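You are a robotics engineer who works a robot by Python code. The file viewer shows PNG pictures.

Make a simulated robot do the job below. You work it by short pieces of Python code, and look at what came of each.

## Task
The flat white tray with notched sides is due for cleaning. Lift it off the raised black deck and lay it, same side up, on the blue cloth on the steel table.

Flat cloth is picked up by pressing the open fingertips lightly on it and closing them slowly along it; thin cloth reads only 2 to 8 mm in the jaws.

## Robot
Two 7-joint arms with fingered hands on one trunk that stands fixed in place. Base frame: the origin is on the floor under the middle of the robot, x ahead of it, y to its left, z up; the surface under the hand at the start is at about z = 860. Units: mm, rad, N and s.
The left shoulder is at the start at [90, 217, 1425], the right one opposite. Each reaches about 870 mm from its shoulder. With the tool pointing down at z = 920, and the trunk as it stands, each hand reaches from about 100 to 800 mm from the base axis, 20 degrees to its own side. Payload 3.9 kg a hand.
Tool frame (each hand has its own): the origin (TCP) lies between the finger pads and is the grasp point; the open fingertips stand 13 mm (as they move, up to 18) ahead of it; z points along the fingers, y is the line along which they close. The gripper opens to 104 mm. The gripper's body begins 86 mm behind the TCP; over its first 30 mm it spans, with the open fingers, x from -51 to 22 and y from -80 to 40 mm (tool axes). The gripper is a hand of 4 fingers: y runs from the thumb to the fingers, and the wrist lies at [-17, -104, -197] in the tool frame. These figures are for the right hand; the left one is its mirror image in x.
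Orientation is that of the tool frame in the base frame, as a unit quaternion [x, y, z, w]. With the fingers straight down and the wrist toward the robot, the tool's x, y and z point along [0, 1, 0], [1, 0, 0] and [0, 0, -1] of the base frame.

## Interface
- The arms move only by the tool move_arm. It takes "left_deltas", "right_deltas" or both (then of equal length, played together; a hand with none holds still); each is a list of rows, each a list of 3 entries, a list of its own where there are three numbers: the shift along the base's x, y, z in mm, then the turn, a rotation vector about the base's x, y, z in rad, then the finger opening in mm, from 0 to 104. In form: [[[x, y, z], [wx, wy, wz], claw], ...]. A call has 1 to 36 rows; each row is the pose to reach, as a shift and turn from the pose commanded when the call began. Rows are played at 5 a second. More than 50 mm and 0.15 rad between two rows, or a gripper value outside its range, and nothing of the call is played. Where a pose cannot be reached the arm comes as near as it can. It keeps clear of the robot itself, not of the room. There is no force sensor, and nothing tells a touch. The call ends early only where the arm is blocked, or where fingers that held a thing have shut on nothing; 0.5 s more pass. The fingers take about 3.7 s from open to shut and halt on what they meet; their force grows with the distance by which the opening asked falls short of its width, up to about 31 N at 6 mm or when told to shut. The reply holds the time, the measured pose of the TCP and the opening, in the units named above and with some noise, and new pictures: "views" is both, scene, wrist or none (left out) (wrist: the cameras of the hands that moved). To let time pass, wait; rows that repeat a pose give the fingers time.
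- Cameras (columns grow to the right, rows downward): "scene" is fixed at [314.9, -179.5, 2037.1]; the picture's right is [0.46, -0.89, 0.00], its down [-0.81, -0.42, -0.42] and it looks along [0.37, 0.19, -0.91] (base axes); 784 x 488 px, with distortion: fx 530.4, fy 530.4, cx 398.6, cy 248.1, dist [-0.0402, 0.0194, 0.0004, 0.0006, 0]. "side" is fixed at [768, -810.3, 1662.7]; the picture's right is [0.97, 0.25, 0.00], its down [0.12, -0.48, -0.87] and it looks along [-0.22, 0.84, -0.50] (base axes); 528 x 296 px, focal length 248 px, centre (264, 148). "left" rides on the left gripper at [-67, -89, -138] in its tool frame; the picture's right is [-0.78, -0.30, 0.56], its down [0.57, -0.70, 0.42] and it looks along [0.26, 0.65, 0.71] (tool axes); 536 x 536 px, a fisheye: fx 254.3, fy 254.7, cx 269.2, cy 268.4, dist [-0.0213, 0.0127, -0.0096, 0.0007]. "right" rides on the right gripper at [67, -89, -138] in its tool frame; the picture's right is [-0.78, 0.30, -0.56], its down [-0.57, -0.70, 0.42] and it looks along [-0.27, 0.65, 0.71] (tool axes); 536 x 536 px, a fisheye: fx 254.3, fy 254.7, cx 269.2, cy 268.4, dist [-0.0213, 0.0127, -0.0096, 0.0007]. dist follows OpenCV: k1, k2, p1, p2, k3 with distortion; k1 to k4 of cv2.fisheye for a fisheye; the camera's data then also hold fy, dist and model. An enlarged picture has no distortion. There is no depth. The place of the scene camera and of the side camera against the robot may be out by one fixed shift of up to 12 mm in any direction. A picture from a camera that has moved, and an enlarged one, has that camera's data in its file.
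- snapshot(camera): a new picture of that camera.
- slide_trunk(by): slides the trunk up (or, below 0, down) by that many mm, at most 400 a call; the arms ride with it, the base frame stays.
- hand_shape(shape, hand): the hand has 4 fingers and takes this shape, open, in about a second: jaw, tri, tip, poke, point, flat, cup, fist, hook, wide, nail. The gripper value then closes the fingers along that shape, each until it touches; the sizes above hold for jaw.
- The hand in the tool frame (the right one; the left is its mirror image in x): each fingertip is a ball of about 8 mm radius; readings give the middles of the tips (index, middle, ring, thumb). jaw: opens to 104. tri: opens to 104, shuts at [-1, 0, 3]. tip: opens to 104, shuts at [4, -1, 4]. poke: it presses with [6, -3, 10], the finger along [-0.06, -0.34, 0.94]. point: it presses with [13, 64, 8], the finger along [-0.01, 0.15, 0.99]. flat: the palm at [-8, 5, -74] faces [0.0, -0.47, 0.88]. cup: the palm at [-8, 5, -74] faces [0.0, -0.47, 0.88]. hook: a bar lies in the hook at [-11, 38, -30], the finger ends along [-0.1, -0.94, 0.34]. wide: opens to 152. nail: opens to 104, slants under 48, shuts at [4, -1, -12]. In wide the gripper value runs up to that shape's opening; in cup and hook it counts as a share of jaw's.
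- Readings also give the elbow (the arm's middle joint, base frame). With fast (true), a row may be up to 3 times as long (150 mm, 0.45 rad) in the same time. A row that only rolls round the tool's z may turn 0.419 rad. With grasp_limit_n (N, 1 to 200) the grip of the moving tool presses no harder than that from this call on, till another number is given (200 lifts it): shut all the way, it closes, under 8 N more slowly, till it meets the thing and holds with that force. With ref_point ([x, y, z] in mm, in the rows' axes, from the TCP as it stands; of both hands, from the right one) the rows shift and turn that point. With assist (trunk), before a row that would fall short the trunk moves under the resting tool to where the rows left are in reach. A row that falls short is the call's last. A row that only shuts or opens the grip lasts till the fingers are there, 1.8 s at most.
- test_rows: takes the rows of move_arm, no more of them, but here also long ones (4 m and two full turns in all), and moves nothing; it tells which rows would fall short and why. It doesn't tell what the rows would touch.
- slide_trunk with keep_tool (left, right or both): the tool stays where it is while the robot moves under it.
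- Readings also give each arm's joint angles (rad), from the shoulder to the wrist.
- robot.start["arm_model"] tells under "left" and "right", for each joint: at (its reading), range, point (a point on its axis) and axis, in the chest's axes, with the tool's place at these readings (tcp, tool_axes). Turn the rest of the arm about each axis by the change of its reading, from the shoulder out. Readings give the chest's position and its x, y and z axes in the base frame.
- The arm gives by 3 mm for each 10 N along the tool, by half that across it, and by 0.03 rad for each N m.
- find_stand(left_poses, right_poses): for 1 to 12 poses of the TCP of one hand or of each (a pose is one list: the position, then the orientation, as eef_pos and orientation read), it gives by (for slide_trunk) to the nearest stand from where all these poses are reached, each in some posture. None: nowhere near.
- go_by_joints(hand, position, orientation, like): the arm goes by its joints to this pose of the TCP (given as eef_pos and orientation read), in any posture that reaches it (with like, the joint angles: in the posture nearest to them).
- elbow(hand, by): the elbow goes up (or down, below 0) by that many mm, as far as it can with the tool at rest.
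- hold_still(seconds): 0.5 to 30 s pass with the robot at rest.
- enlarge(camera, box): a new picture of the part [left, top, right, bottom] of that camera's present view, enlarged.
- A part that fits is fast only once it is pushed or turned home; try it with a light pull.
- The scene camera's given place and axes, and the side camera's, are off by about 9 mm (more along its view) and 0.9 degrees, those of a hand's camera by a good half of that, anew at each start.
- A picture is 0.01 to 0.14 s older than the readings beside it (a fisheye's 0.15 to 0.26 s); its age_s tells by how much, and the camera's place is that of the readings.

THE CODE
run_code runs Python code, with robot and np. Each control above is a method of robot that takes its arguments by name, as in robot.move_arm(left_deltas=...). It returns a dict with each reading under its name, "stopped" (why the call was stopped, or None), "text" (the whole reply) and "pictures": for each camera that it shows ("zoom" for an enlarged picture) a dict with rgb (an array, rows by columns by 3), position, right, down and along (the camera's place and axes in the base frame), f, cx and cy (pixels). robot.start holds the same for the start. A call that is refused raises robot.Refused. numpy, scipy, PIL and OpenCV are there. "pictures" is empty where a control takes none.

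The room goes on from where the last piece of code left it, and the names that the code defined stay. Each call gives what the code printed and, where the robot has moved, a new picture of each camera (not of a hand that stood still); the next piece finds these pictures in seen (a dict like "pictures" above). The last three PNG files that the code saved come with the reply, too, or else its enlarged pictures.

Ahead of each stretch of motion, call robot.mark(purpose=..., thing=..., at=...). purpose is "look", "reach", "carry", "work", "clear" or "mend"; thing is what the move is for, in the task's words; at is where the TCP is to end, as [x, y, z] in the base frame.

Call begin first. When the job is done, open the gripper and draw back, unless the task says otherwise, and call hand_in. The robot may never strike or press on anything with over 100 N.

Request:
begin()

```text
The code runs in /workdir/runs/start0.
time: 0.0
left_eef_pos: [606.3, 141.8, 1562.5]
left_orientation: [0.707, 0.707, 0.0, 0.0]
left_finger_gap: 103.9
left_shape: jaw
left_fingertips: [[-11.7, 59.2, 2.9], [10.8, 60.0, 4.1], [35.3, 60.1, 0.0], [0.0, -60.1, 0.4]]
left_joint angles: [1.649, 0.906, -0.667, 1.552, 1.232, -1.895, 0.855]
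left_elbow: [336.6, 349.3, 1511.6]
right_eef_pos: [520.8, -329.2, 1487.8]
right_orientation: [0.707, 0.707, 0.0, 0.0]
right_finger_gap: 103.8
right_shape: jaw
right_fingertips: [[12.0, 58.2, 3.1], [-10.9, 60.1, 4.0], [-35.2, 59.2, 0.2], [-0.3, -59.9, 1.9]]
right_joint angles: [0.998, 1.6, -0.258, 1.986, 1.58, -1.637, 0.686]
right_elbow: [169.6, -491.8, 1474.4]
trunk travel left (down, up): [-856.0, 84.0]
chest position: [0.9, -0.1, 1403.5]
chest axes: [[1.0, -0.0002, -0.0002], [0.0002, 1.0, 0.0001], [0.0002, -0.0001, 1.0]]
at 0 s; pictures: scene, right, left, side
```

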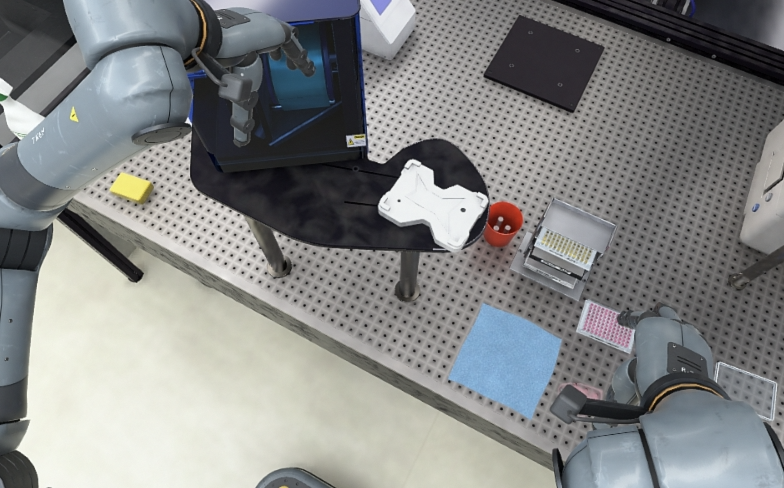

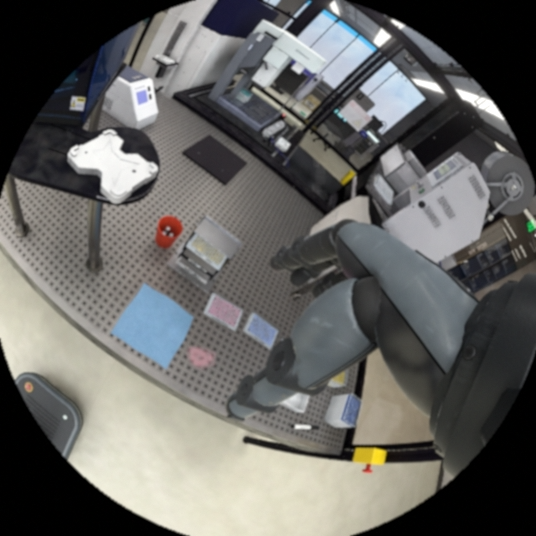

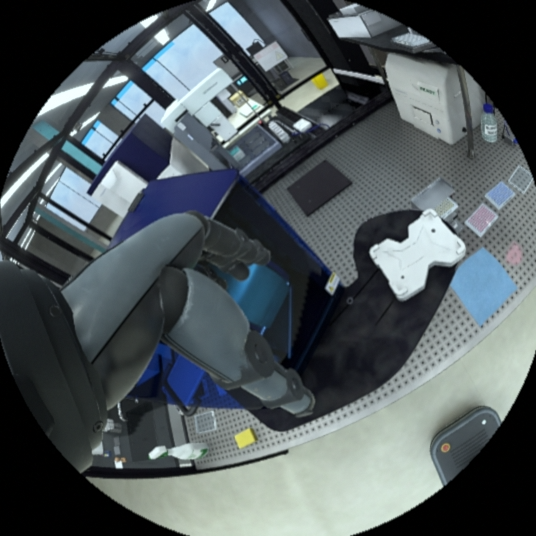

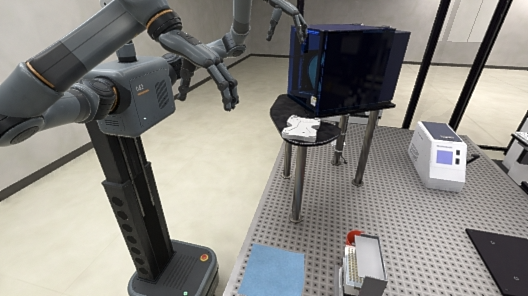

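```python
print(robot.start.keys())
for k,v in robot.start['pictures'].items():
    print(k,{a:b for a,b in v.items() if a!='rgb'})
print(robot.start['arm_model'])
from PIL import Image
Z={}
for name,cam,box in [('s','scene',[365,140,505,270]),('d','side',[262,98,342,158]),('r','right',[55,110,175,220])]:
    r=robot.enlarge(camera=cam,box=box)
    Z[name]=r['pictures']['zoom']
    print({a:b for a,b in Z[name].items() if a!='rgb'},Z[name]['rgb'].shape)
    Image.fromarray(Z[name]['rgb']).save(f'z_{name}.png')
```

```text
dict_keys(['stopped', 'text', 'time', 'left_eef_pos', 'left_orientation', 'left_finger_gap', 'left_shape', 'left_fingertips', 'left_joint angles', 'left_elbow', 'right_eef_pos', 'right_orientation', 'right_finger_gap', 'right_shape', 'right_fingertips', 'right_joint angles', 'right_elbow', 'trunk travel left (down, up)', 'chest position', 'chest axes', 'pictures', 'arm_model'])
scene {'position': array([ 314.9, -179.5, 2037.1]), 'right': array([ 0.4591, -0.8884,  0.    ]), 'down': array([-0.8074, -0.4173, -0.4171]), 'along': array([ 0.3706,  0.1915, -0.9088]), 'f': 530.4, 'cx': 398.6, 'cy': 248.1, 'fy': 530.4, 'dist': array([-0.0402,  0.0194,  0.0004,  0.0006,  0.    ]), 'model': 'radial', 'age_s': 0.04}
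right {'position': array([ 432.4, -263.4, 1624.9]), 'right': array([ 0.2954, -0.7764,  0.5567]), 'down': array([-0.7013, -0.5719, -0.4255]), 'along': array([ 0.6488, -0.2647, -0.7134]), 'f': 254.3, 'cx': 269.2, 'cy': 268.4, 'fy': 254.7, 'dist': array([-0.0213,  0.0127, -0.0096,  0.0007]), 'model': 'fisheye', 'age_s': 0.195}
left {'position': array([ 515.9,   76.3, 1700.5]), 'right': array([-0.2974, -0.7755, -0.5569]), 'down': array([-0.7005,  0.5736, -0.4247]), 'along': array([ 0.6488,  0.2639, -0.7138]), 'f': 254.3, 'cx': 269.2, 'cy': 268.4, 'fy': 254.7, 'dist': array([-0.0213,  0.0127, -0.0096,  0.0007]), 'model': 'fisheye', 'age_s': 0.174}
side {'position': array([ 768. , -810.3, 1662.7]), 'right': array([0.9688, 0.248 , 0.    ]), 'down': array([ 0.1228, -0.4799, -0.8687]), 'along': array([-0.2154,  0.8416, -0.4954]), 'f': 248.4, 'cx': 264.0, 'cy': 148.0, 'age_s': 0.018}
{'left': {'at': [1.65003, 0.9053, -0.66637, 1.55142, 1.23168, -1.89595, 0.85591], 'range': [[-1.15192, 2.96706], [-0.40143, 2.56563], [-2.56563, 2.56563], [0.03491, 2.51327], [-2.86234, 2.86234], [-2.00713, 2.00713], [-3.00197, 3.00197]], 'point': [[69.7, 153.6, 0.1], [90.2, 216.6, 21.2], [161.3, 262.1, 41.2], [335.8, 346.6, 106.5], [393.2, 284.7, 181.6], [500.8, 159.3, 355.5], [533.9, 159.3, 311.5]], 'axis': [[0.0001, -0.9554, -0.2954], [-0.0793, -0.2945, 0.9524], [-0.8197, -0.5244, -0.2304], [0.4949, -0.4459, -0.7458], [-0.3041, 0.7151, -0.6294], [-0.603, -0.656, -0.4539], [-0.6017, 0.0004, 0.7987]], 'slides': [False, False, False, False, False, False, False], 'tcp': [605.3, 142.4, 158.9], 'tool_axes': [[-0.0002, 1.0, -0.0007], [1.0, 0.0002, -0.0002], [-0.0002, -0.0007, -1.0]]}, 'right': {'at': [0.99903, 1.59994, -0.25796, 1.98636, 1.57987, -1.63677, 0.68661], 'range': [[-1.15192, 2.96706], [-0.40143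, 2.56563], [-2.56563, 2.56563], [0.03491, 2.51327], [-2.86234, 2.86234], [-2.00713, 2.00713], [-3.00197, 3.00197]], 'point': [[69.7, -153.4, 0.1], [87.0, -220.2, 9.1], [106.5, -303.7, 21.8], [173.8, -490.8, 70.2], [251.6, -444.9, 138.2], [416.5, -345.9, 281.4], [449.6, -345.9, 237.5]], 'axis': [[-0.0001, -0.9553, 0.2956], [-0.541, -0.2486, -0.8034], [0.2249, -0.9633, 0.1466], [-0.6455, -0.0347, 0.763], [0.5769, 0.6325, 0.5169], [0.5063, -0.7735, 0.3813], [0.6015, -0.0001, -0.7988]], 'slides': [False, False, False, False, False, False, False], 'tcp': [520.9, -329.1, 84.9], 'tool_axes': [[0.0001, 1.0, 0.0], [1.0, -0.0001, -0.0003], [-0.0003, 0.0, -1.0]]}}
{'position': array([ 314.9, -179.5, 2037.1]), 'right': array([ 0.4591, -0.8884,  0.    ]), 'down': array([-0.8074, -0.4173, -0.4171]), 'along': array([ 0.3706,  0.1915, -0.9088]), 'f': 1987.2, 'cx': 255.1, 'cy': 406.1, 'age_s': 0.04} (488, 784, 3)
{'position': array([ 768. , -810.3, 1662.7]), 'right': array([0.9688, 0.248 , 0.    ]), 'down': array([ 0.1228, -0.4799, -0.8687]), 'along': array([-0.2154,  0.8416, -0.4954]), 'f': 1225.6, 'cx': 76.5, 'cy': 246.7, 'age_s': 0.018} (296, 528, 3)
{'position': array([ 432.4, -263.4, 1624.9]), 'right': array([ 0.2954, -0.7764,  0.5567]), 'down': array([-0.7013, -0.5719, -0.4255]), 'along': array([ 0.6488, -0.2647, -0.7134]), 'f': 499.9, 'cx': 733.3, 'cy': 589.3, 'age_s': 0.195} (536, 536, 3)
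at 0 s; pictures: z_s.png, z_d.png, z_r.png
```

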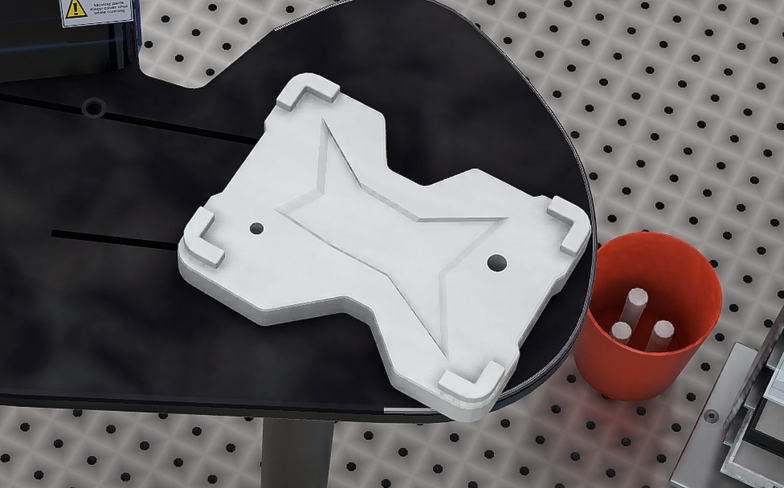

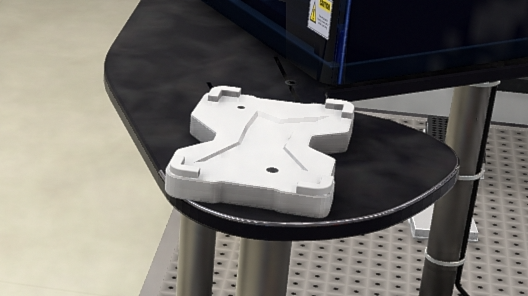

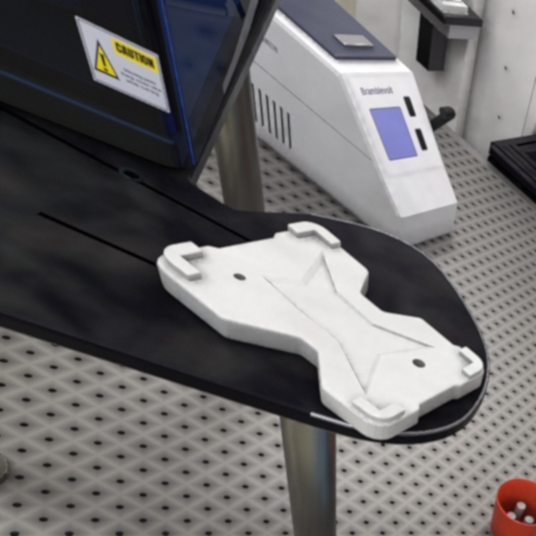

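```python
for name,cam,box in [('l','left',[355,195,480,315]),('sc','scene',[425,280,625,440]),('dc','side',[215,205,395,296])]:
    r=robot.enlarge(camera=cam,box=box)
    Z[name]=r['pictures']['zoom']
    print({a:b for a,b in Z[name].items() if a!='rgb'},Z[name]['rgb'].shape)
    Image.fromarray(Z[name]['rgb']).save(f'z_{name}.png')
```

```text
{'position': array([ 515.9,   76.3, 1700.5]), 'right': array([-0.2974, -0.7755, -0.5569]), 'down': array([-0.7005,  0.5736, -0.4247]), 'along': array([ 0.6488,  0.2639, -0.7138]), 'f': 659.3, 'cx': -232.1, 'cy': 318.8, 'age_s': 0.174} (536, 536, 3)
{'position': array([ 314.9, -179.5, 2037.1]), 'right': array([ 0.4591, -0.8884,  0.    ]), 'down': array([-0.8074, -0.4173, -0.4171]), 'along': array([ 0.3706,  0.1915, -0.9088]), 'f': 1600.7, 'cx': 7.2, 'cy': -96.3, 'age_s': 0.04} (488, 784, 3)
{'position': array([ 768. , -810.3, 1662.7]), 'right': array([0.9688, 0.248 , 0.    ]), 'down': array([ 0.1228, -0.4799, -0.8687]), 'along': array([-0.2154,  0.8416, -0.4954]), 'f': 728.7, 'cx': 143.7, 'cy': -138.1, 'age_s': 0.018} (296, 528, 3)
at 0 s; pictures: z_l.png, z_sc.png, z_dc.png
```

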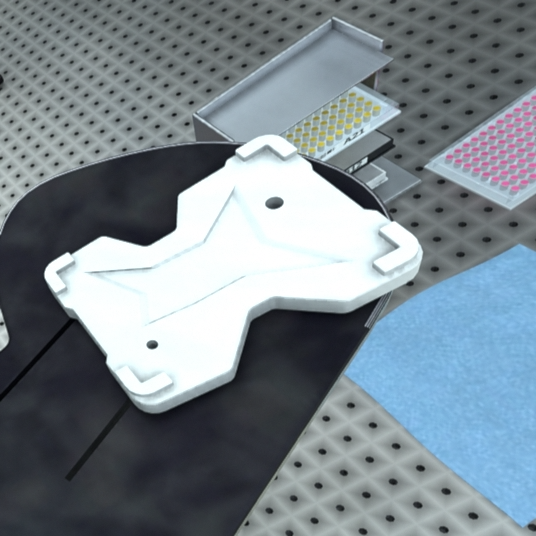

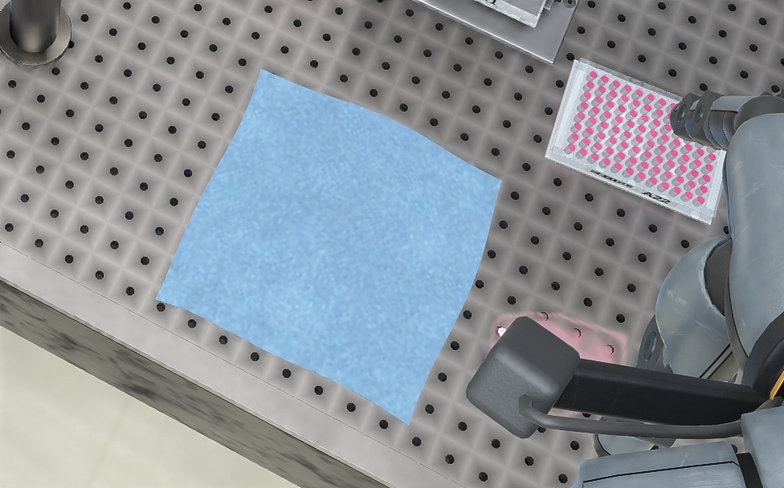

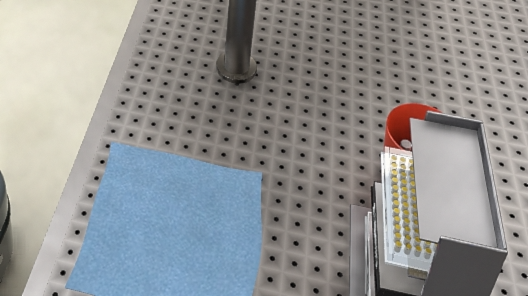

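```python
import cv2
def ray(c,u,v):
    if c.get('model')=='fisheye':
        K=np.array([[c['f'],0,c['cx']],[0,c['fy'],c['cy']],[0,0,1]])
        x,y=cv2.fisheye.undistortPoints(np.array([[[u,v]]],float),K,np.array(c['dist']))[0,0]
    elif c.get('model')=='radial':
        K=np.array([[c['f'],0,c['cx']],[0,c['fy'],c['cy']],[0,0,1]])
        x,y=cv2.undistortPoints(np.array([[[u,v]]],float),K,np.array(c['dist']))[0,0]
    else:
        x=(u-c['cx'])/c['f'];y=(v-c['cy'])/c['f']
    d=np.array(c['along'])+x*np.array(c['right'])+y*np.array(c['down'])
    return np.array(c['position'],float),d/np.linalg.norm(d)
def proj(c,P):
    P=np.atleast_2d(P)-c['position']
    q=np.stack([P@c['right'],P@c['down'],P@c['along']],1)
    if c.get('model')=='fisheye':
        r=np.hypot(q[:,0],q[:,1]);th=np.arctan2(r,q[:,2]);k=c['dist']
        td=th*(1+k[0]*th**2+k[1]*th**4+k[2]*th**6+k[3]*th**8)
        return np.stack([c['cx']+c['f']*td*q[:,0]/r,c['cy']+c['fy']*td*q[:,1]/r],1)
    if c.get('model')=='radial':
        K=np.array([[c['f'],0,c['cx']],[0,c['fy'],c['cy']],[0,0,1]])
        return cv2.projectPoints(q,np.zeros(3),np.zeros(3),K,np.array(c['dist']))[0][:,0]
    return np.stack([c['cx']+c['f']*q[:,0]/q[:,2],c['cy']+c['f']*q[:,1]/q[:,2]],1)
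def tri(obs):
    A=np.zeros((3,3));b=np.zeros(3);R=[]
    for c,u,v in obs:
        o,d=ray(c,u,v);M=np.eye(3)-np.outer(d,d);A+=M;b+=M@o;R.append((o,M))
    p=np.linalg.solve(A,b)
    return p,[round(float(np.linalg.norm(M@(p-o))),1) for o,M in R]
def onz(c,u,v,z):
    o,d=ray(c,u,v);return o+d*(z-o[2])/d[2]
np.set_printoptions(precision=1,suppress=True)
A={'s':(256.5,228.5),'d':(241,107),'r':(239.5,276.5),'l':(152,344.5)}
B={'s':(497,263),'d':(272.5,170),'r':(419,363),'l':(274.5,203)}
for F in (A,B):
    for ks in ['sdrl','rl','sd','srl','drl']:
        print(ks,tri([(Z[k],*F[k]) for k in ks]))
S=robot.start['pictures']
cl={'sc':[(261,69),(501,181),(409,424),(156,300)],'R':[(143,283),(194,317),(166,368),(111,333)],'L':[(450,285),(483,247),(517,287),(480,325)]}
for i in range(4):
    print(tri([(Z['sc'],*cl['sc'][i]),(S['right'],*cl['R'][i]),(S['left'],*cl['L'][i])]),onz(Z['sc'],*cl['sc'][i],860),onz(S['right'],*cl['R'][i],860),onz(S['left'],*cl['L'][i],860))
print([onz(Z['dc'],*p,860) for p in [(262,173),(111,141),(66,289)]])
```

```text
sdrl (array([ 682.6,   11.5, 1310.6]), [1.8, 2.9, 3.5, 3.6])
rl (array([ 686.3,   13.4, 1304. ]), [1.9, 1.9])
sd (array([ 681.4,    9.3, 1313.9]), [1.1, 1.1])
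srl (array([ 686.8,   13. , 1304. ]), [1.0, 1.4, 2.3])
drl (array([ 682.1,   12.2, 1310.3]), [2.6, 4.1, 2.9])
sdrl (array([ 715.2,  -85.2, 1309.7]), [0.8, 2.4, 3.2, 2.9])
rl (array([ 719.2,  -85.3, 1303.4]), [1.1, 1.1])
sd (array([ 714.1,  -86.1, 1312.4]), [0.4, 0.4])
srl (array([ 719.3,  -85.1, 1303.5]), [0.3, 1.1, 1.1])
drl (array([ 715. ,  -85. , 1309.6]), [2.3, 3.5, 2.6])
(array([ 747. , -172. ,  877.5]), [6.3, 4.7, 9.2]) [ 760.1 -170.2  860. ] [ 757.5 -173.6  860. ] [ 742.4 -174.2  860. ]
(array([ 765.4, -370.4,  854.1]), [4.3, 3.4, 2.9]) [ 761.7 -365.3  860. ] [ 761.3 -372.7  860. ] [ 766.4 -368.7  860. ]
(array([ 569.9, -370.4,  856.4]), [3.0, 2.2, 4.8]) [ 566.7 -367.9  860. ] [ 567.1 -370.2  860. ] [ 574.2 -370.6  860. ]
(array([ 566. , -176.4,  855.9]), [4.0, 2.1, 4.1]) [ 563.1 -173.   860. ] [ 563.8 -178.3  860. ] [ 569.3 -177.4  860. ]
[array([ 762.7, -183. ,  860. ]), array([ 562.7, -183.5,  860. ]), array([ 570.9, -383.7,  860. ])]
at 0 s; pictures: none, as the robot has not moved
```

```python
out_s={'NL corner':(181,258),'near1':(263,311),'nearW1':(345,296),'nearW2':(372,310),'near2':(392,372),'NR':(478,409),'FR':(591,222),'far2':(475,168),'farW2':(424,185),'farW1':(387,167),'far1':(384,114),'FL':(305,76)}
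for k,v in out_s.items(): print(k,onz(Z['s'],*v,1306))
def big(name,s=2,fn=None):
    im=Image.fromarray(Z[name]['rgb']);im.resize((im.width*s,im.height*s),Image.LANCZOS).save(fn or f'b_{name}.png')
for name,cam,box in [('d2','side',[274,108,330,148]),('r2','right',[62,122,165,208]),('l2','left',[362,203,472,305])]:
    r=robot.enlarge(camera=cam,box=box)
    Z[name]=r['pictures']['zoom']
    big(name)
```

```text
NL corner [ 659.5   33.5 1306. ]
near1 [ 653.    -8.5 1306. ]
nearW1 [ 674.9  -35.5 1306. ]
nearW2 [ 674.1  -48.3 1306. ]
near2 [ 652.3  -68.  1306. ]
NR [ 653.3 -106.1 1306. ]
FR [ 754.3 -112.3 1306. ]
far2 [ 756.   -57.6 1306. ]
farW2 [ 738.3  -41.8 1306. ]
farW1 [ 739.1  -23.9 1306. ]
far1 [ 762.7  -11.1 1306. ]
FL [ 764.5   28.2 1306. ]
at 0 s; pictures: b_d2.png, b_r2.png, b_l2.png
```

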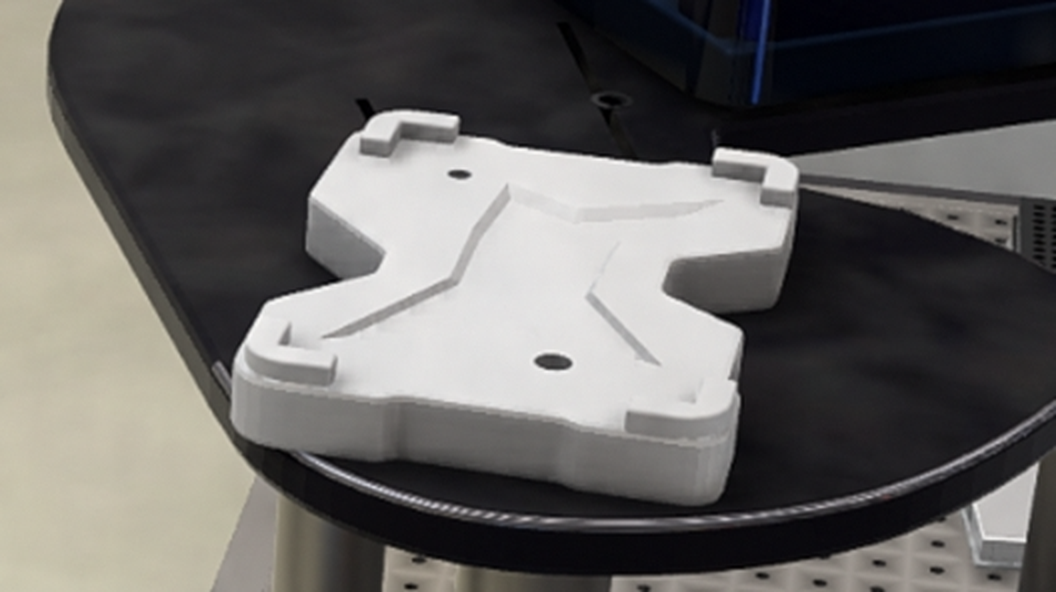

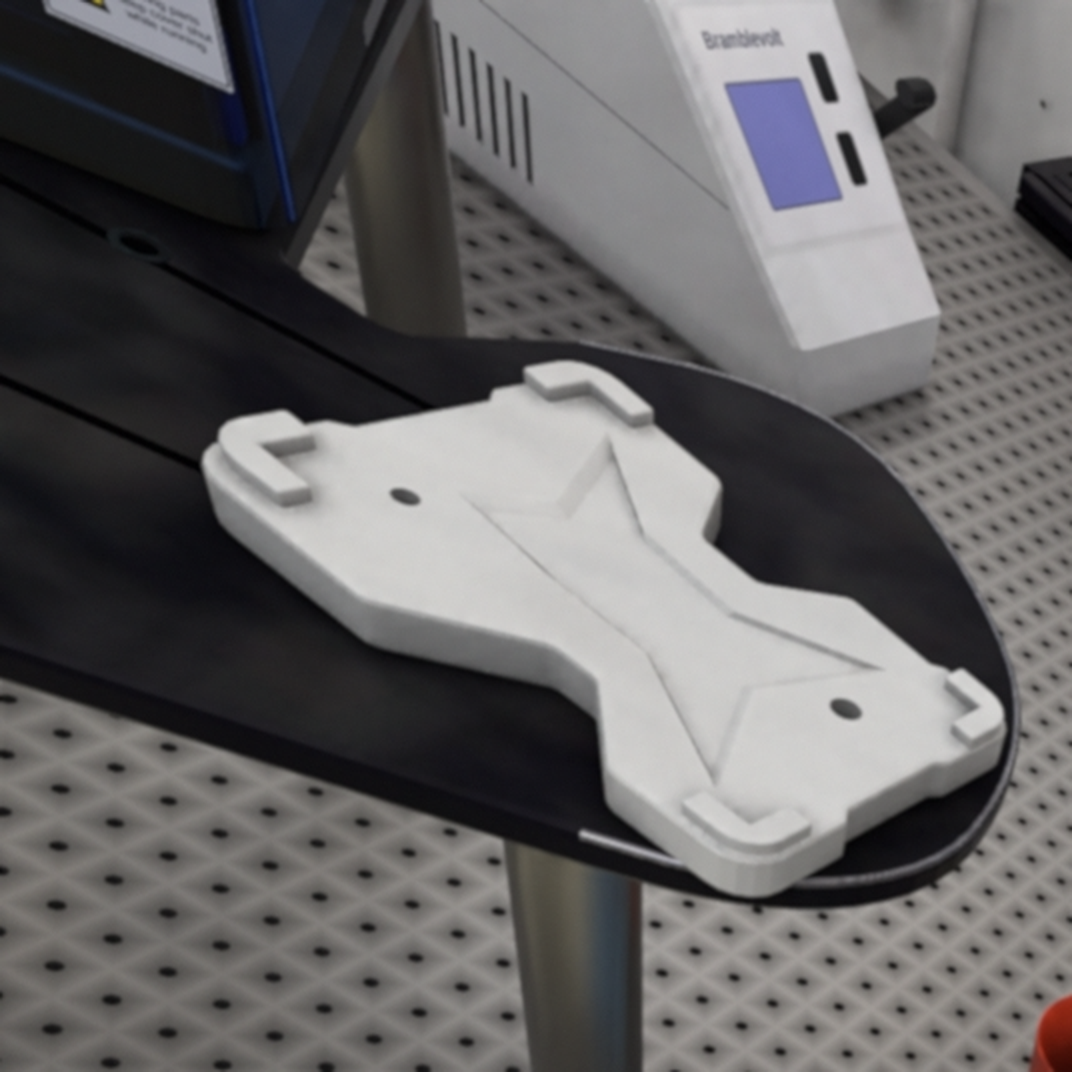

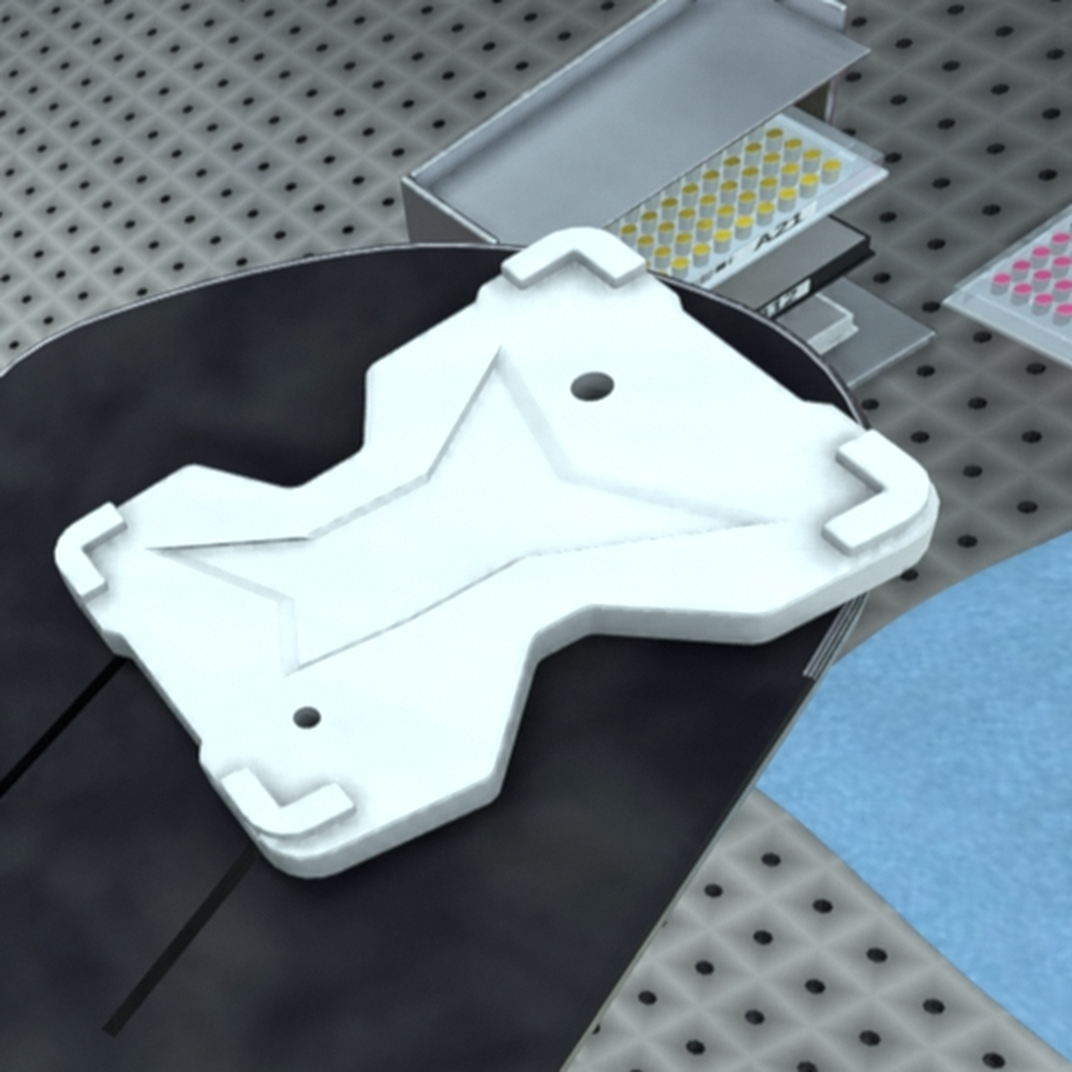

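```python
from scipy.spatial.transform import Rotation as Rot
from scipy.optimize import least_squares
print('box corner',tri([(Z['s'],137,70),(Z['d'],340,85),(Z['r'],190,168)]))
h=lambda u,v:((u+.5)/2-.5,(v+.5)/2-.5)
feat={
'A':{'s':(256.5,228.5),'d2':h(460,174),'r2':h(405,496),'l2':h(307,717)},
'B':{'s':(497,263),'d2':h(553,361),'r2':h(846,709),'l2':h(592,386)},
'n1':{'s':(263,311),'d2':h(310,196),'r2':h(362,600),'l2':h(492,781)},
'nW1':{'s':(345,296),'d2':h(385,251),'r2':h(555,646),'l2':h(535,635)},
'nW2':{'s':(372,310),'d2':h(376,273),'r2':h(598,680),'l2':h(589,605)},
'n2':{'s':(392,372),'d2':h(268,300),'r2':h(607,765),'l2':h(760,613)},
'f2':{'s':(475,168),'d2':h(742,329),'r2':h(849,598),'l2':h(369,369)},
'fW2':{'s':(424,185),'d2':h(663,289),'r2':h(757,582),'l2':h(363,449)},
'fW1':{'s':(387,167),'d2':h(670,262),'r2':h(704,537),'l2':h(295,488)},
'f1':{'s':(384,114),'d2':h(782,251),'r2':h(721,483),'l2':h(192,464)},
}
for k,F in feat.items():
    print(k,tri([(Z[c],*p) for c,p in F.items()]), tri([(Z[c],*p) for c,p in F.items() if c!='d2']))
p0=np.array(robot.start['right_eef_pos'])
W=[(706,-37,1370),(706,-37,1308),(706,-37,1350),(665,-273,1350),(665,-273,1100),(665,-273,878)]
r=robot.test_rows(right_deltas=[[list(np.array(w)-p0),[0,0,-0.05],90] for w in W]);print(r['text'])
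```

```text
box corner (array([ 743.1,   98.4, 1298.8]), [4.8, 3.8, 2.0])
A (array([ 682.6,   11.5, 1310.6]), [1.7, 2.8, 3.3, 3.5]) (array([ 686.7,   13. , 1304.2]), [1.0, 1.4, 2.2])
B (array([ 715.1,  -85.2, 1310. ]), [0.9, 2.5, 3.2, 2.9]) (array([ 719.3,  -85.1, 1303.6]), [0.3, 0.8, 0.8])
n1 (array([ 649.3,   -8.2, 1309.3]), [2.3, 2.7, 3.3, 3.9]) (array([ 652.8,   -7.1, 1303.1]), [1.7, 1.4, 3.1])
nW1 (array([ 671.6,  -36. , 1309.8]), [1.3, 2.7, 3.5, 3.1]) (array([ 675.4,  -35.2, 1303.5]), [0.7, 1.4, 2.0])
nW2 (array([ 671.1,  -48.4, 1309.6]), [1.4, 2.6, 3.1, 3.1]) (array([ 674.7,  -47.7, 1303.4]), [0.7, 1.1, 1.8])
n2 (array([ 649.9,  -68.5, 1309.8]), [0.6, 2.4, 3.0, 2.6]) (array([ 652.9,  -68.1, 1304.4]), [0.3, 1.1, 1.1])
f2 (array([ 753.5,  -57.3, 1309.1]), [1.0, 2.5, 3.3, 3.2]) (array([ 758.4,  -56.9, 1302.4]), [0.2, 1.2, 1.1])
fW2 (array([ 735. ,  -41.9, 1309.7]), [1.3, 2.7, 3.6, 3.3]) (array([ 740. ,  -41.2, 1302.5]), [0.3, 1.1, 1.4])
fW1 (array([ 736. ,  -24.3, 1309.4]), [1.1, 2.9, 3.8, 3.3]) (array([ 741.3,  -23.2, 1302.4]), [0.1, 1.6, 1.5])
f1 (array([ 759.9,  -11. , 1308.6]), [1.3, 2.6, 3.5, 3.3]) (array([ 765.2,   -9.9, 1301.6]), [0.2, 1.3, 1.5])
every row is in reach
right fingertips at the last pose, as now bent (base frame): [[725.0, -264.0, 875.0], [725.0, -287.0, 874.0], [723.0, -311.0, 878.0], [605.0, -270.0, 877.0]]
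at 0 s; pictures: scene, side
```

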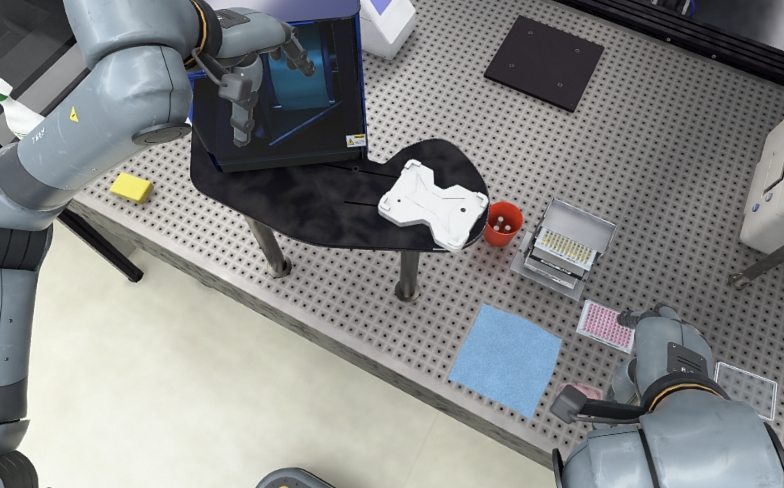

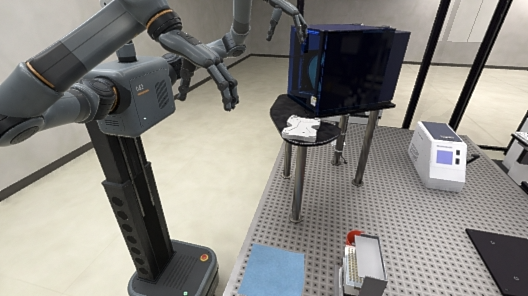

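```python
R0=Rot.from_quat([0.70711,0.70711,0,0])
cmd={'p':np.array(robot.start['right_eef_pos'],float),'R':R0,'g':104.}
def path_rows(pts,n,ease=True):
    pts=np.array(pts,float)
    s=np.r_[0,np.cumsum(np.linalg.norm(np.diff(pts,axis=0),axis=1))]
    t=np.arange(1,n+1)/n
    u=(0.75*(0.5-0.5*np.cos(np.pi*t))+0.25*t) if ease else t
    return np.stack([np.interp(u*s[-1],s,pts[:,i]) for i in range(3)],1),u
def bez(P,m=100):
    from math import comb
    P=np.array(P,float);n=len(P)-1;t=np.linspace(0,1,m)[:,None]
    return sum(comb(n,i)*t**i*(1-t)**(n-i)*P[i] for i in range(n+1))
def go(pts,n,R=None,g=None,test=False,ease=True,**kw):
    P,u=path_rows(np.vstack([cmd['p'],pts]),n,ease)
    R=cmd['R'] if R is None else R; g=cmd['g'] if g is None else g
    rv=(R*cmd['R'].inv()).as_rotvec()
    rows=[[(P[i]-cmd['p']).tolist(),(rv*u[i]).tolist(),float(cmd['g']+(g-cmd['g'])*u[i])] for i in range(n)]
    if test: return robot.test_rows(right_deltas=rows)
    r=robot.move_arm(right_deltas=rows,**kw)
    cmd.update(p=P[-1],R=R,g=g)
    return r
robot.mark(purpose='reach',thing='flat white tray',at=[708,-38,1362])
r=robot.hand_shape(shape='tri',hand='right');print(r['text'])
r=go(bez([cmd['p'],(600,-200,1470),(708,-38,1430),(708,-38,1362)]),13,R=Rot.from_rotvec([0,0,0.045])*R0,g=96)
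print(r['text']);hover=r
```

```text
time: 0.9
left_eef_pos: [606.2, 141.9, 1562.6]
left_orientation: [0.707, 0.707, 0.0, 0.0]
left_finger_gap: 103.9
left_shape: jaw
left_fingertips: [[-11.7, 59.2, 2.9], [10.8, 60.0, 4.1], [35.3, 60.1, 0.0], [0.0, -60.1, 0.4]]
left_joint angles: [1.649, 0.906, -0.667, 1.552, 1.232, -1.895, 0.855]
left_elbow: [334.7, 346.4, 1508.4]
right_eef_pos: [520.8, -329.1, 1487.9]
right_orientation: [0.707, 0.707, 0.0, 0.0]
right_finger_gap: 104.2
right_shape: tri
right_fingertips: [[12.0, 58.2, 3.1], [-10.9, 60.1, 4.0], [-29.9, -7.3, -50.9], [-0.3, -59.9, 1.9]]
right_joint angles: [0.998, 1.6, -0.258, 1.986, 1.58, -1.637, 0.686]
right_elbow: [169.6, -491.8, 1474.4]
trunk travel left (down, up): [-856.0, 84.0]
chest position: [0.8, -0.1, 1403.5]
chest axes: [[1.0, 0.0001, -0.0001], [-0.0001, 1.0, 0.0001], [0.0001, -0.0001, 1.0]]
time: 4.0
left_eef_pos: [606.6, 141.7, 1562.4]
left_orientation: [0.707, 0.707, 0.0, 0.0]
left_finger_gap: 103.9
left_shape: jaw
left_fingertips: [[-11.7, 59.2, 2.9], [10.8, 60.0, 4.1], [35.3, 60.1, 0.0], [0.0, -60.1, 0.4]]
left_joint angles: [1.648, 0.906, -0.667, 1.553, 1.23, -1.895, 0.857]
left_elbow: [334.7, 346.4, 1508.4]
right_eef_pos: [708.9, -36.1, 1360.0]
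right_orientation: [0.69, 0.723, -0.003, -0.001]
right_finger_gap: 95.8
right_shape: tri
right_fingertips: [[10.5, 51.3, 5.5], [-10.7, 54.7, 3.0], [-30.1, -7.1, -54.3], [0.1, -56.8, 1.8]]
right_joint angles: [1.466, 0.632, -0.953, 1.395, 0.99, -1.491, 0.932]
right_elbow: [371.4, -287.7, 1431.8]
right joints allow a turn about the tool's z of: [1.222, -1.396]
trunk travel left (down, up): [-856.0, 84.0]
chest position: [-0.3, 0.2, 1403.7]
chest axes: [[1.0, -0.0001, -0.0003], [0.0001, 1.0, 0.0001], [0.0003, -0.0001, 1.0]]
at 4 s; pictures: scene, right, side
```

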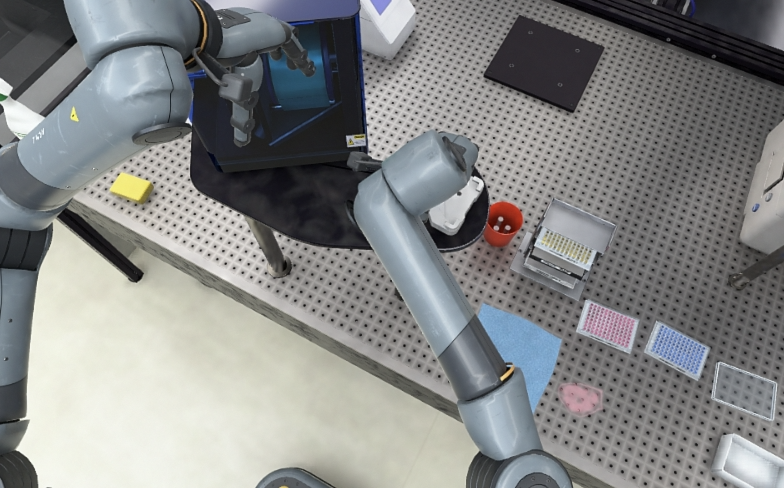

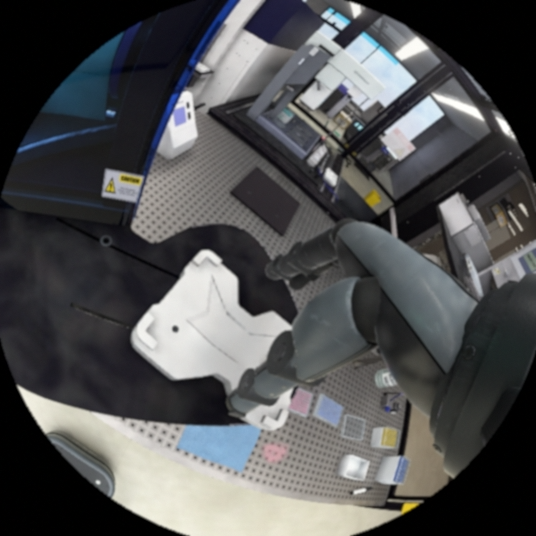

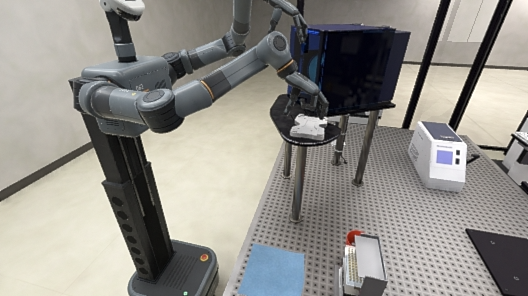

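```python
for name,cam,box in [('d3','side',[272,88,342,148]),('r3','right',[120,235,320,440]),('l3','left',[340,180,480,315])]:
    r=robot.enlarge(camera=cam,box=box)
    Z[name]=r['pictures']['zoom']
    big(name)
print(r['text']);rd=r
```

```text
2.33 times; it has an f, cx and cy of its own
at 4 s; pictures: b_d3.png, b_r3.png, b_l3.png
```

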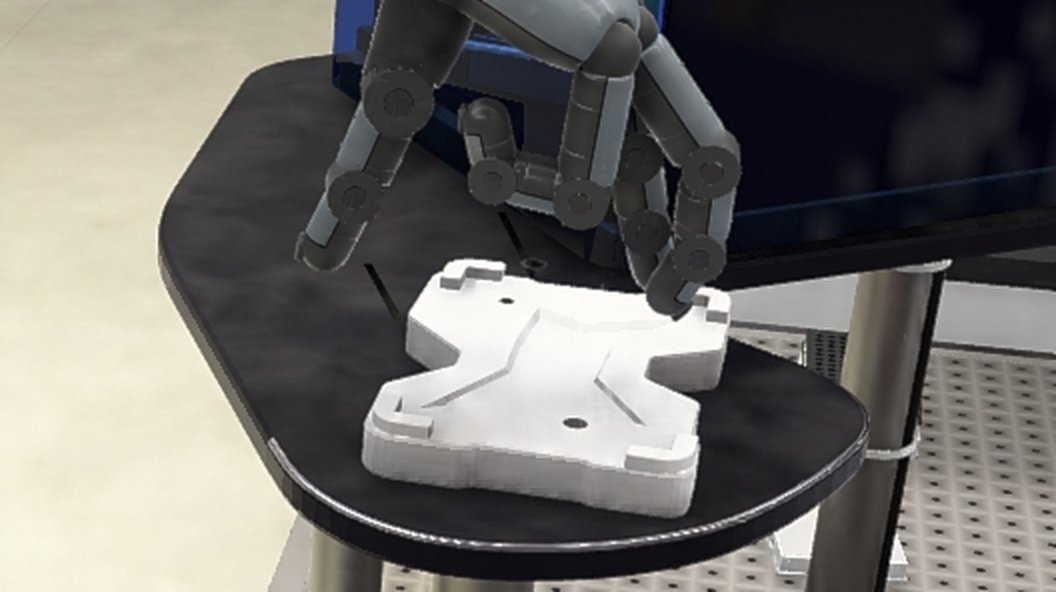

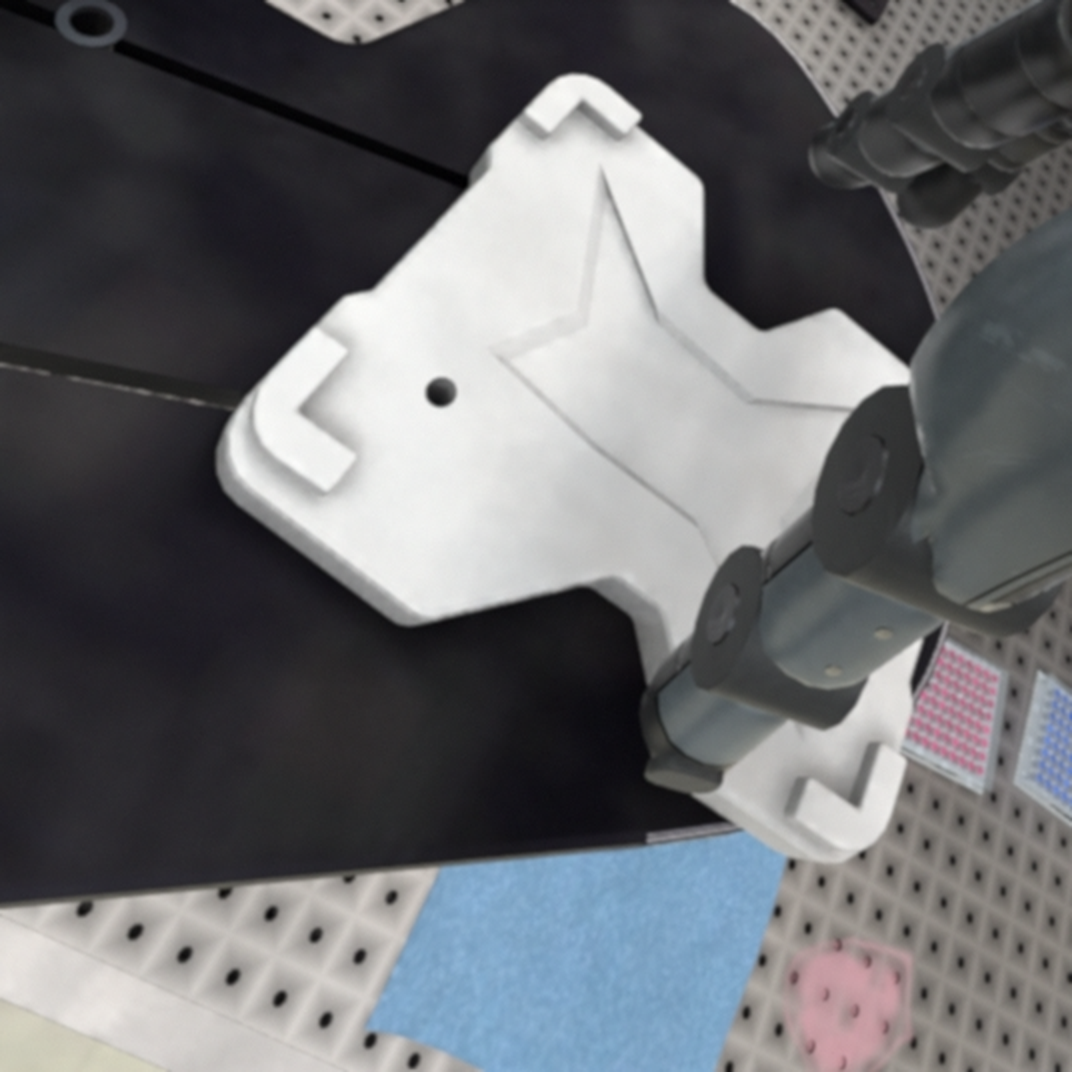

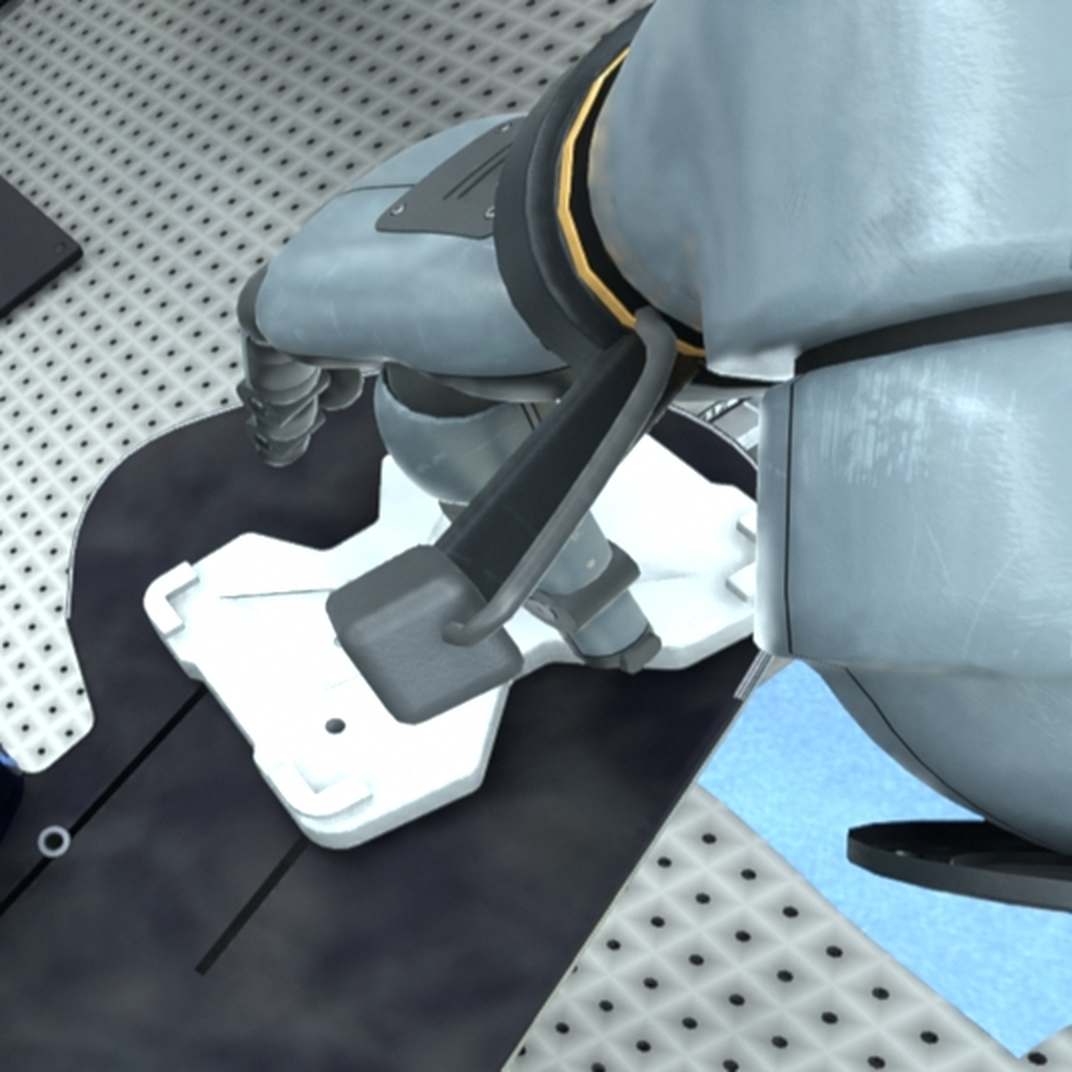

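```python
feat2={
'A_':{'d3':h(507,301),'r3':h(441,391),'l3':h(335,726)},
'n1_':{'d3':h(408,316),'r3':h(412,615),'l3':h(476,777)},
'nW1_':{'d3':h(459,352),'r3':h(612,575)},
'nW2_':{'d3':h(453,366),'r3':h(658,609)},
'f2_':{'d3':h(699,403),'r3':h(835,309),'l3':h(384,458)},
'fW2_':{'d3':h(645,376),'r3':h(766,331),'l3':h(379,519)},
'fW1_':{'d3':h(650,358),'r3':h(706,284),'l3':h(328,550)},
'f1_':{'d3':h(722,351),'r3':h(703,186),'l3':h(249,533)},
'ring':{'s':(94,107),'d2':h(611,100),'r2':h(137,243),'d3':h(533,263),'r3':h(91,21),'l3':h(54,841)},
'slot':{'s':(52,233),'d2':h(362,100),'d3':h(369,265),'l2':h(109,1030),'l3':h(201,971),'r':(39,213)},
'chrome':{'s':(384,410),'r2':h(581,833),'l2':h(809,675),'d3':h(271,440),'r3':h(647,838),'l3':h(740,696)},
'c0':{'sc':(261,69),'dc':(262,173),'R0':(143,283)},
'c1':{'sc':(501,181),'R0':(194,317),'l':(520,243)},
'c2':{'sc':(409,424),'dc':(66,289),'R0':(166,368)},
'c3':{'sc':(156,300),'dc':(111,141),'R0':(111,333),'l':(524,527),'l3':h(1019,1058),'r3':h(367,1028)},
}
Z['R0']=S['right']
ALL={**feat,**feat2}
grp=lambda k:{'s':0,'d':1,'l':2,'r':3,'R':3}[k[0]]
def corr(k,x,c=None):
    c=dict(Z[k] if c is None else c);e=x[6*grp(k):6*grp(k)+6]
    M=np.stack([c['right'],c['down'],c['along']],1)
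    M2=M@Rot.from_rotvec(e[3:]).as_matrix()
    c['position']=c['position']+M@e[:3];c['right'],c['down'],c['along']=M2.T
    return c
def tips(r):
    return np.array(r['right_eef_pos'])+Rot.from_quat(r['right_orientation']).apply(r['right_fingertips'])
T=tips(hover);print(T)
print('proj d3',proj(Z['d3'],T)*2,'\nr3',proj(Z['r3'],T)*2,'\nl3',proj(Z['l3'],T)*2)
print(Z['r3']['position'],seen['right']['position'])
names=list(ALL);P0=np.array([tri([(Z[c],*p) for c,p in ALL[n].items()])[0] for n in names])
sig=np.r_[[5,5,8,.009,.009,.009]*2,[3,3,4.5,.005,.005,.005]*2]
def solve(known):
    def res(x):
        C={k:corr(k,x) for k in Z};P=x[24:].reshape(-1,3);o=[x[:24]/sig]
        for n,p in zip(names,P):
            for k,uv in ALL[n].items():
                s_=np.hypot(0.7,C[k]['f']*0.0008)
                o.append((proj(C[k],p)[0]-uv)/s_)
        for k,p,uv,s_ in known:o.append((proj(C[k],p)[0]-uv)/s_)
        top=P[:18,2];o.append((top-top.mean())/0.5)
        o.append((P[-4:,2]-P[-4:,2].mean())/1.);o.append([(P[-4:,2].mean()-861)/6])
        return np.concatenate(o)
    return least_squares(res,np.r_[np.zeros(24),P0.ravel()],x_scale=np.r_[sig,np.ones(P0.size)],loss='soft_l1')
sol=solve([]);X=sol.x;print(sol.cost,(X[:24]/sig).reshape(4,6))
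PP=dict(zip(names,X[24:].reshape(-1,3)))
for n in names:print(n,PP[n])
for k in ['d3','r3','l3']:
    c=corr(k,X);im=cv2.resize(c['rgb'],None,fx=2,fy=2,interpolation=cv2.INTER_CUBIC)
    im=(255*(im/255.)**0.7).astype(np.uint8)
    for t in T:
        uv=proj(c,t)[0]*2+.5;d=(t-c['position'])@c['along']
        cv2.circle(im,tuple(int(round(a)) for a in uv),int(round(16*c['f']/d)),(255,0,0),1)
    Image.fromarray(im).save(f'o_{k}.png')
```

```text
[[ 759.6  -23.2 1354.2]
 [ 764.   -44.2 1356.7]
 [ 703.5  -66.3 1414.4]
 [ 652.1  -38.7 1358.5]]
proj d3 [[665.  259.8]
 [676.1 277.4]
 [495.8 112.5]
 [338.9 234.6]] 
r3 [[ 846.4  118.5]
 [ 929.8  157.9]
 [1186.4  370.1]
 [ 709.3  656.9]] 
l3 [[277.8 430.2]
 [328.3 375.8]
 [541.  305.4]
 [598.5 619.7]]
[ 615.7   26.8 1498.8] [ 615.7   26.8 1498.8]
278.6303697854781 [[-1.1  0.3  0.1 -0.3  0.7 -1.7]
 [-0.5  0.1  1.9  0.1  0.3 -0. ]
 [ 2.  -0.7  0.1 -0.5  0.3  0. ]
 [ 0.2 -1.5 -0.3  0.5 -0.5 -3.6]]
A [ 678.8    9.8 1311.7]
B [ 711.5  -85.9 1311.8]
n1 [ 646.   -10.3 1311.1]
nW1 [ 668.2  -37.6 1311.4]
nW2 [ 667.7  -49.7 1311.4]
n2 [ 647.2  -69.8 1311.7]
f2 [ 748.8  -58.1 1311.4]
fW2 [ 730.6  -43.  1311.5]
fW1 [ 731.8  -25.6 1311.3]
f1 [ 754.6  -12.4 1311. ]
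A_ [ 682.2   12.6 1311.9]
n1_ [ 648.4   -5.9 1311.8]
nW1_ [ 671.1  -34.6 1311.9]
nW2_ [ 670.4  -46.2 1312. ]
f2_ [ 752.8  -55.5 1311.8]
fW2_ [ 735.2  -40.9 1311.9]
fW1_ [ 735.6  -22.7 1311.8]
f1_ [ 757.8   -9.6 1311.7]
ring [ 706.6  105.7 1295.5]
slot [ 643.7   89.2 1295.9]
chrome [ 636.7  -72.2 1295.7]
c0 [ 759.2 -175.2  860.5]
c1 [ 764.5 -371.   860.9]
c2 [ 568.9 -374.6  860.8]
c3 [ 562.8 -179.7  861.2]
at 4 s; pictures: o_d3.png, o_r3.png, o_l3.png
```

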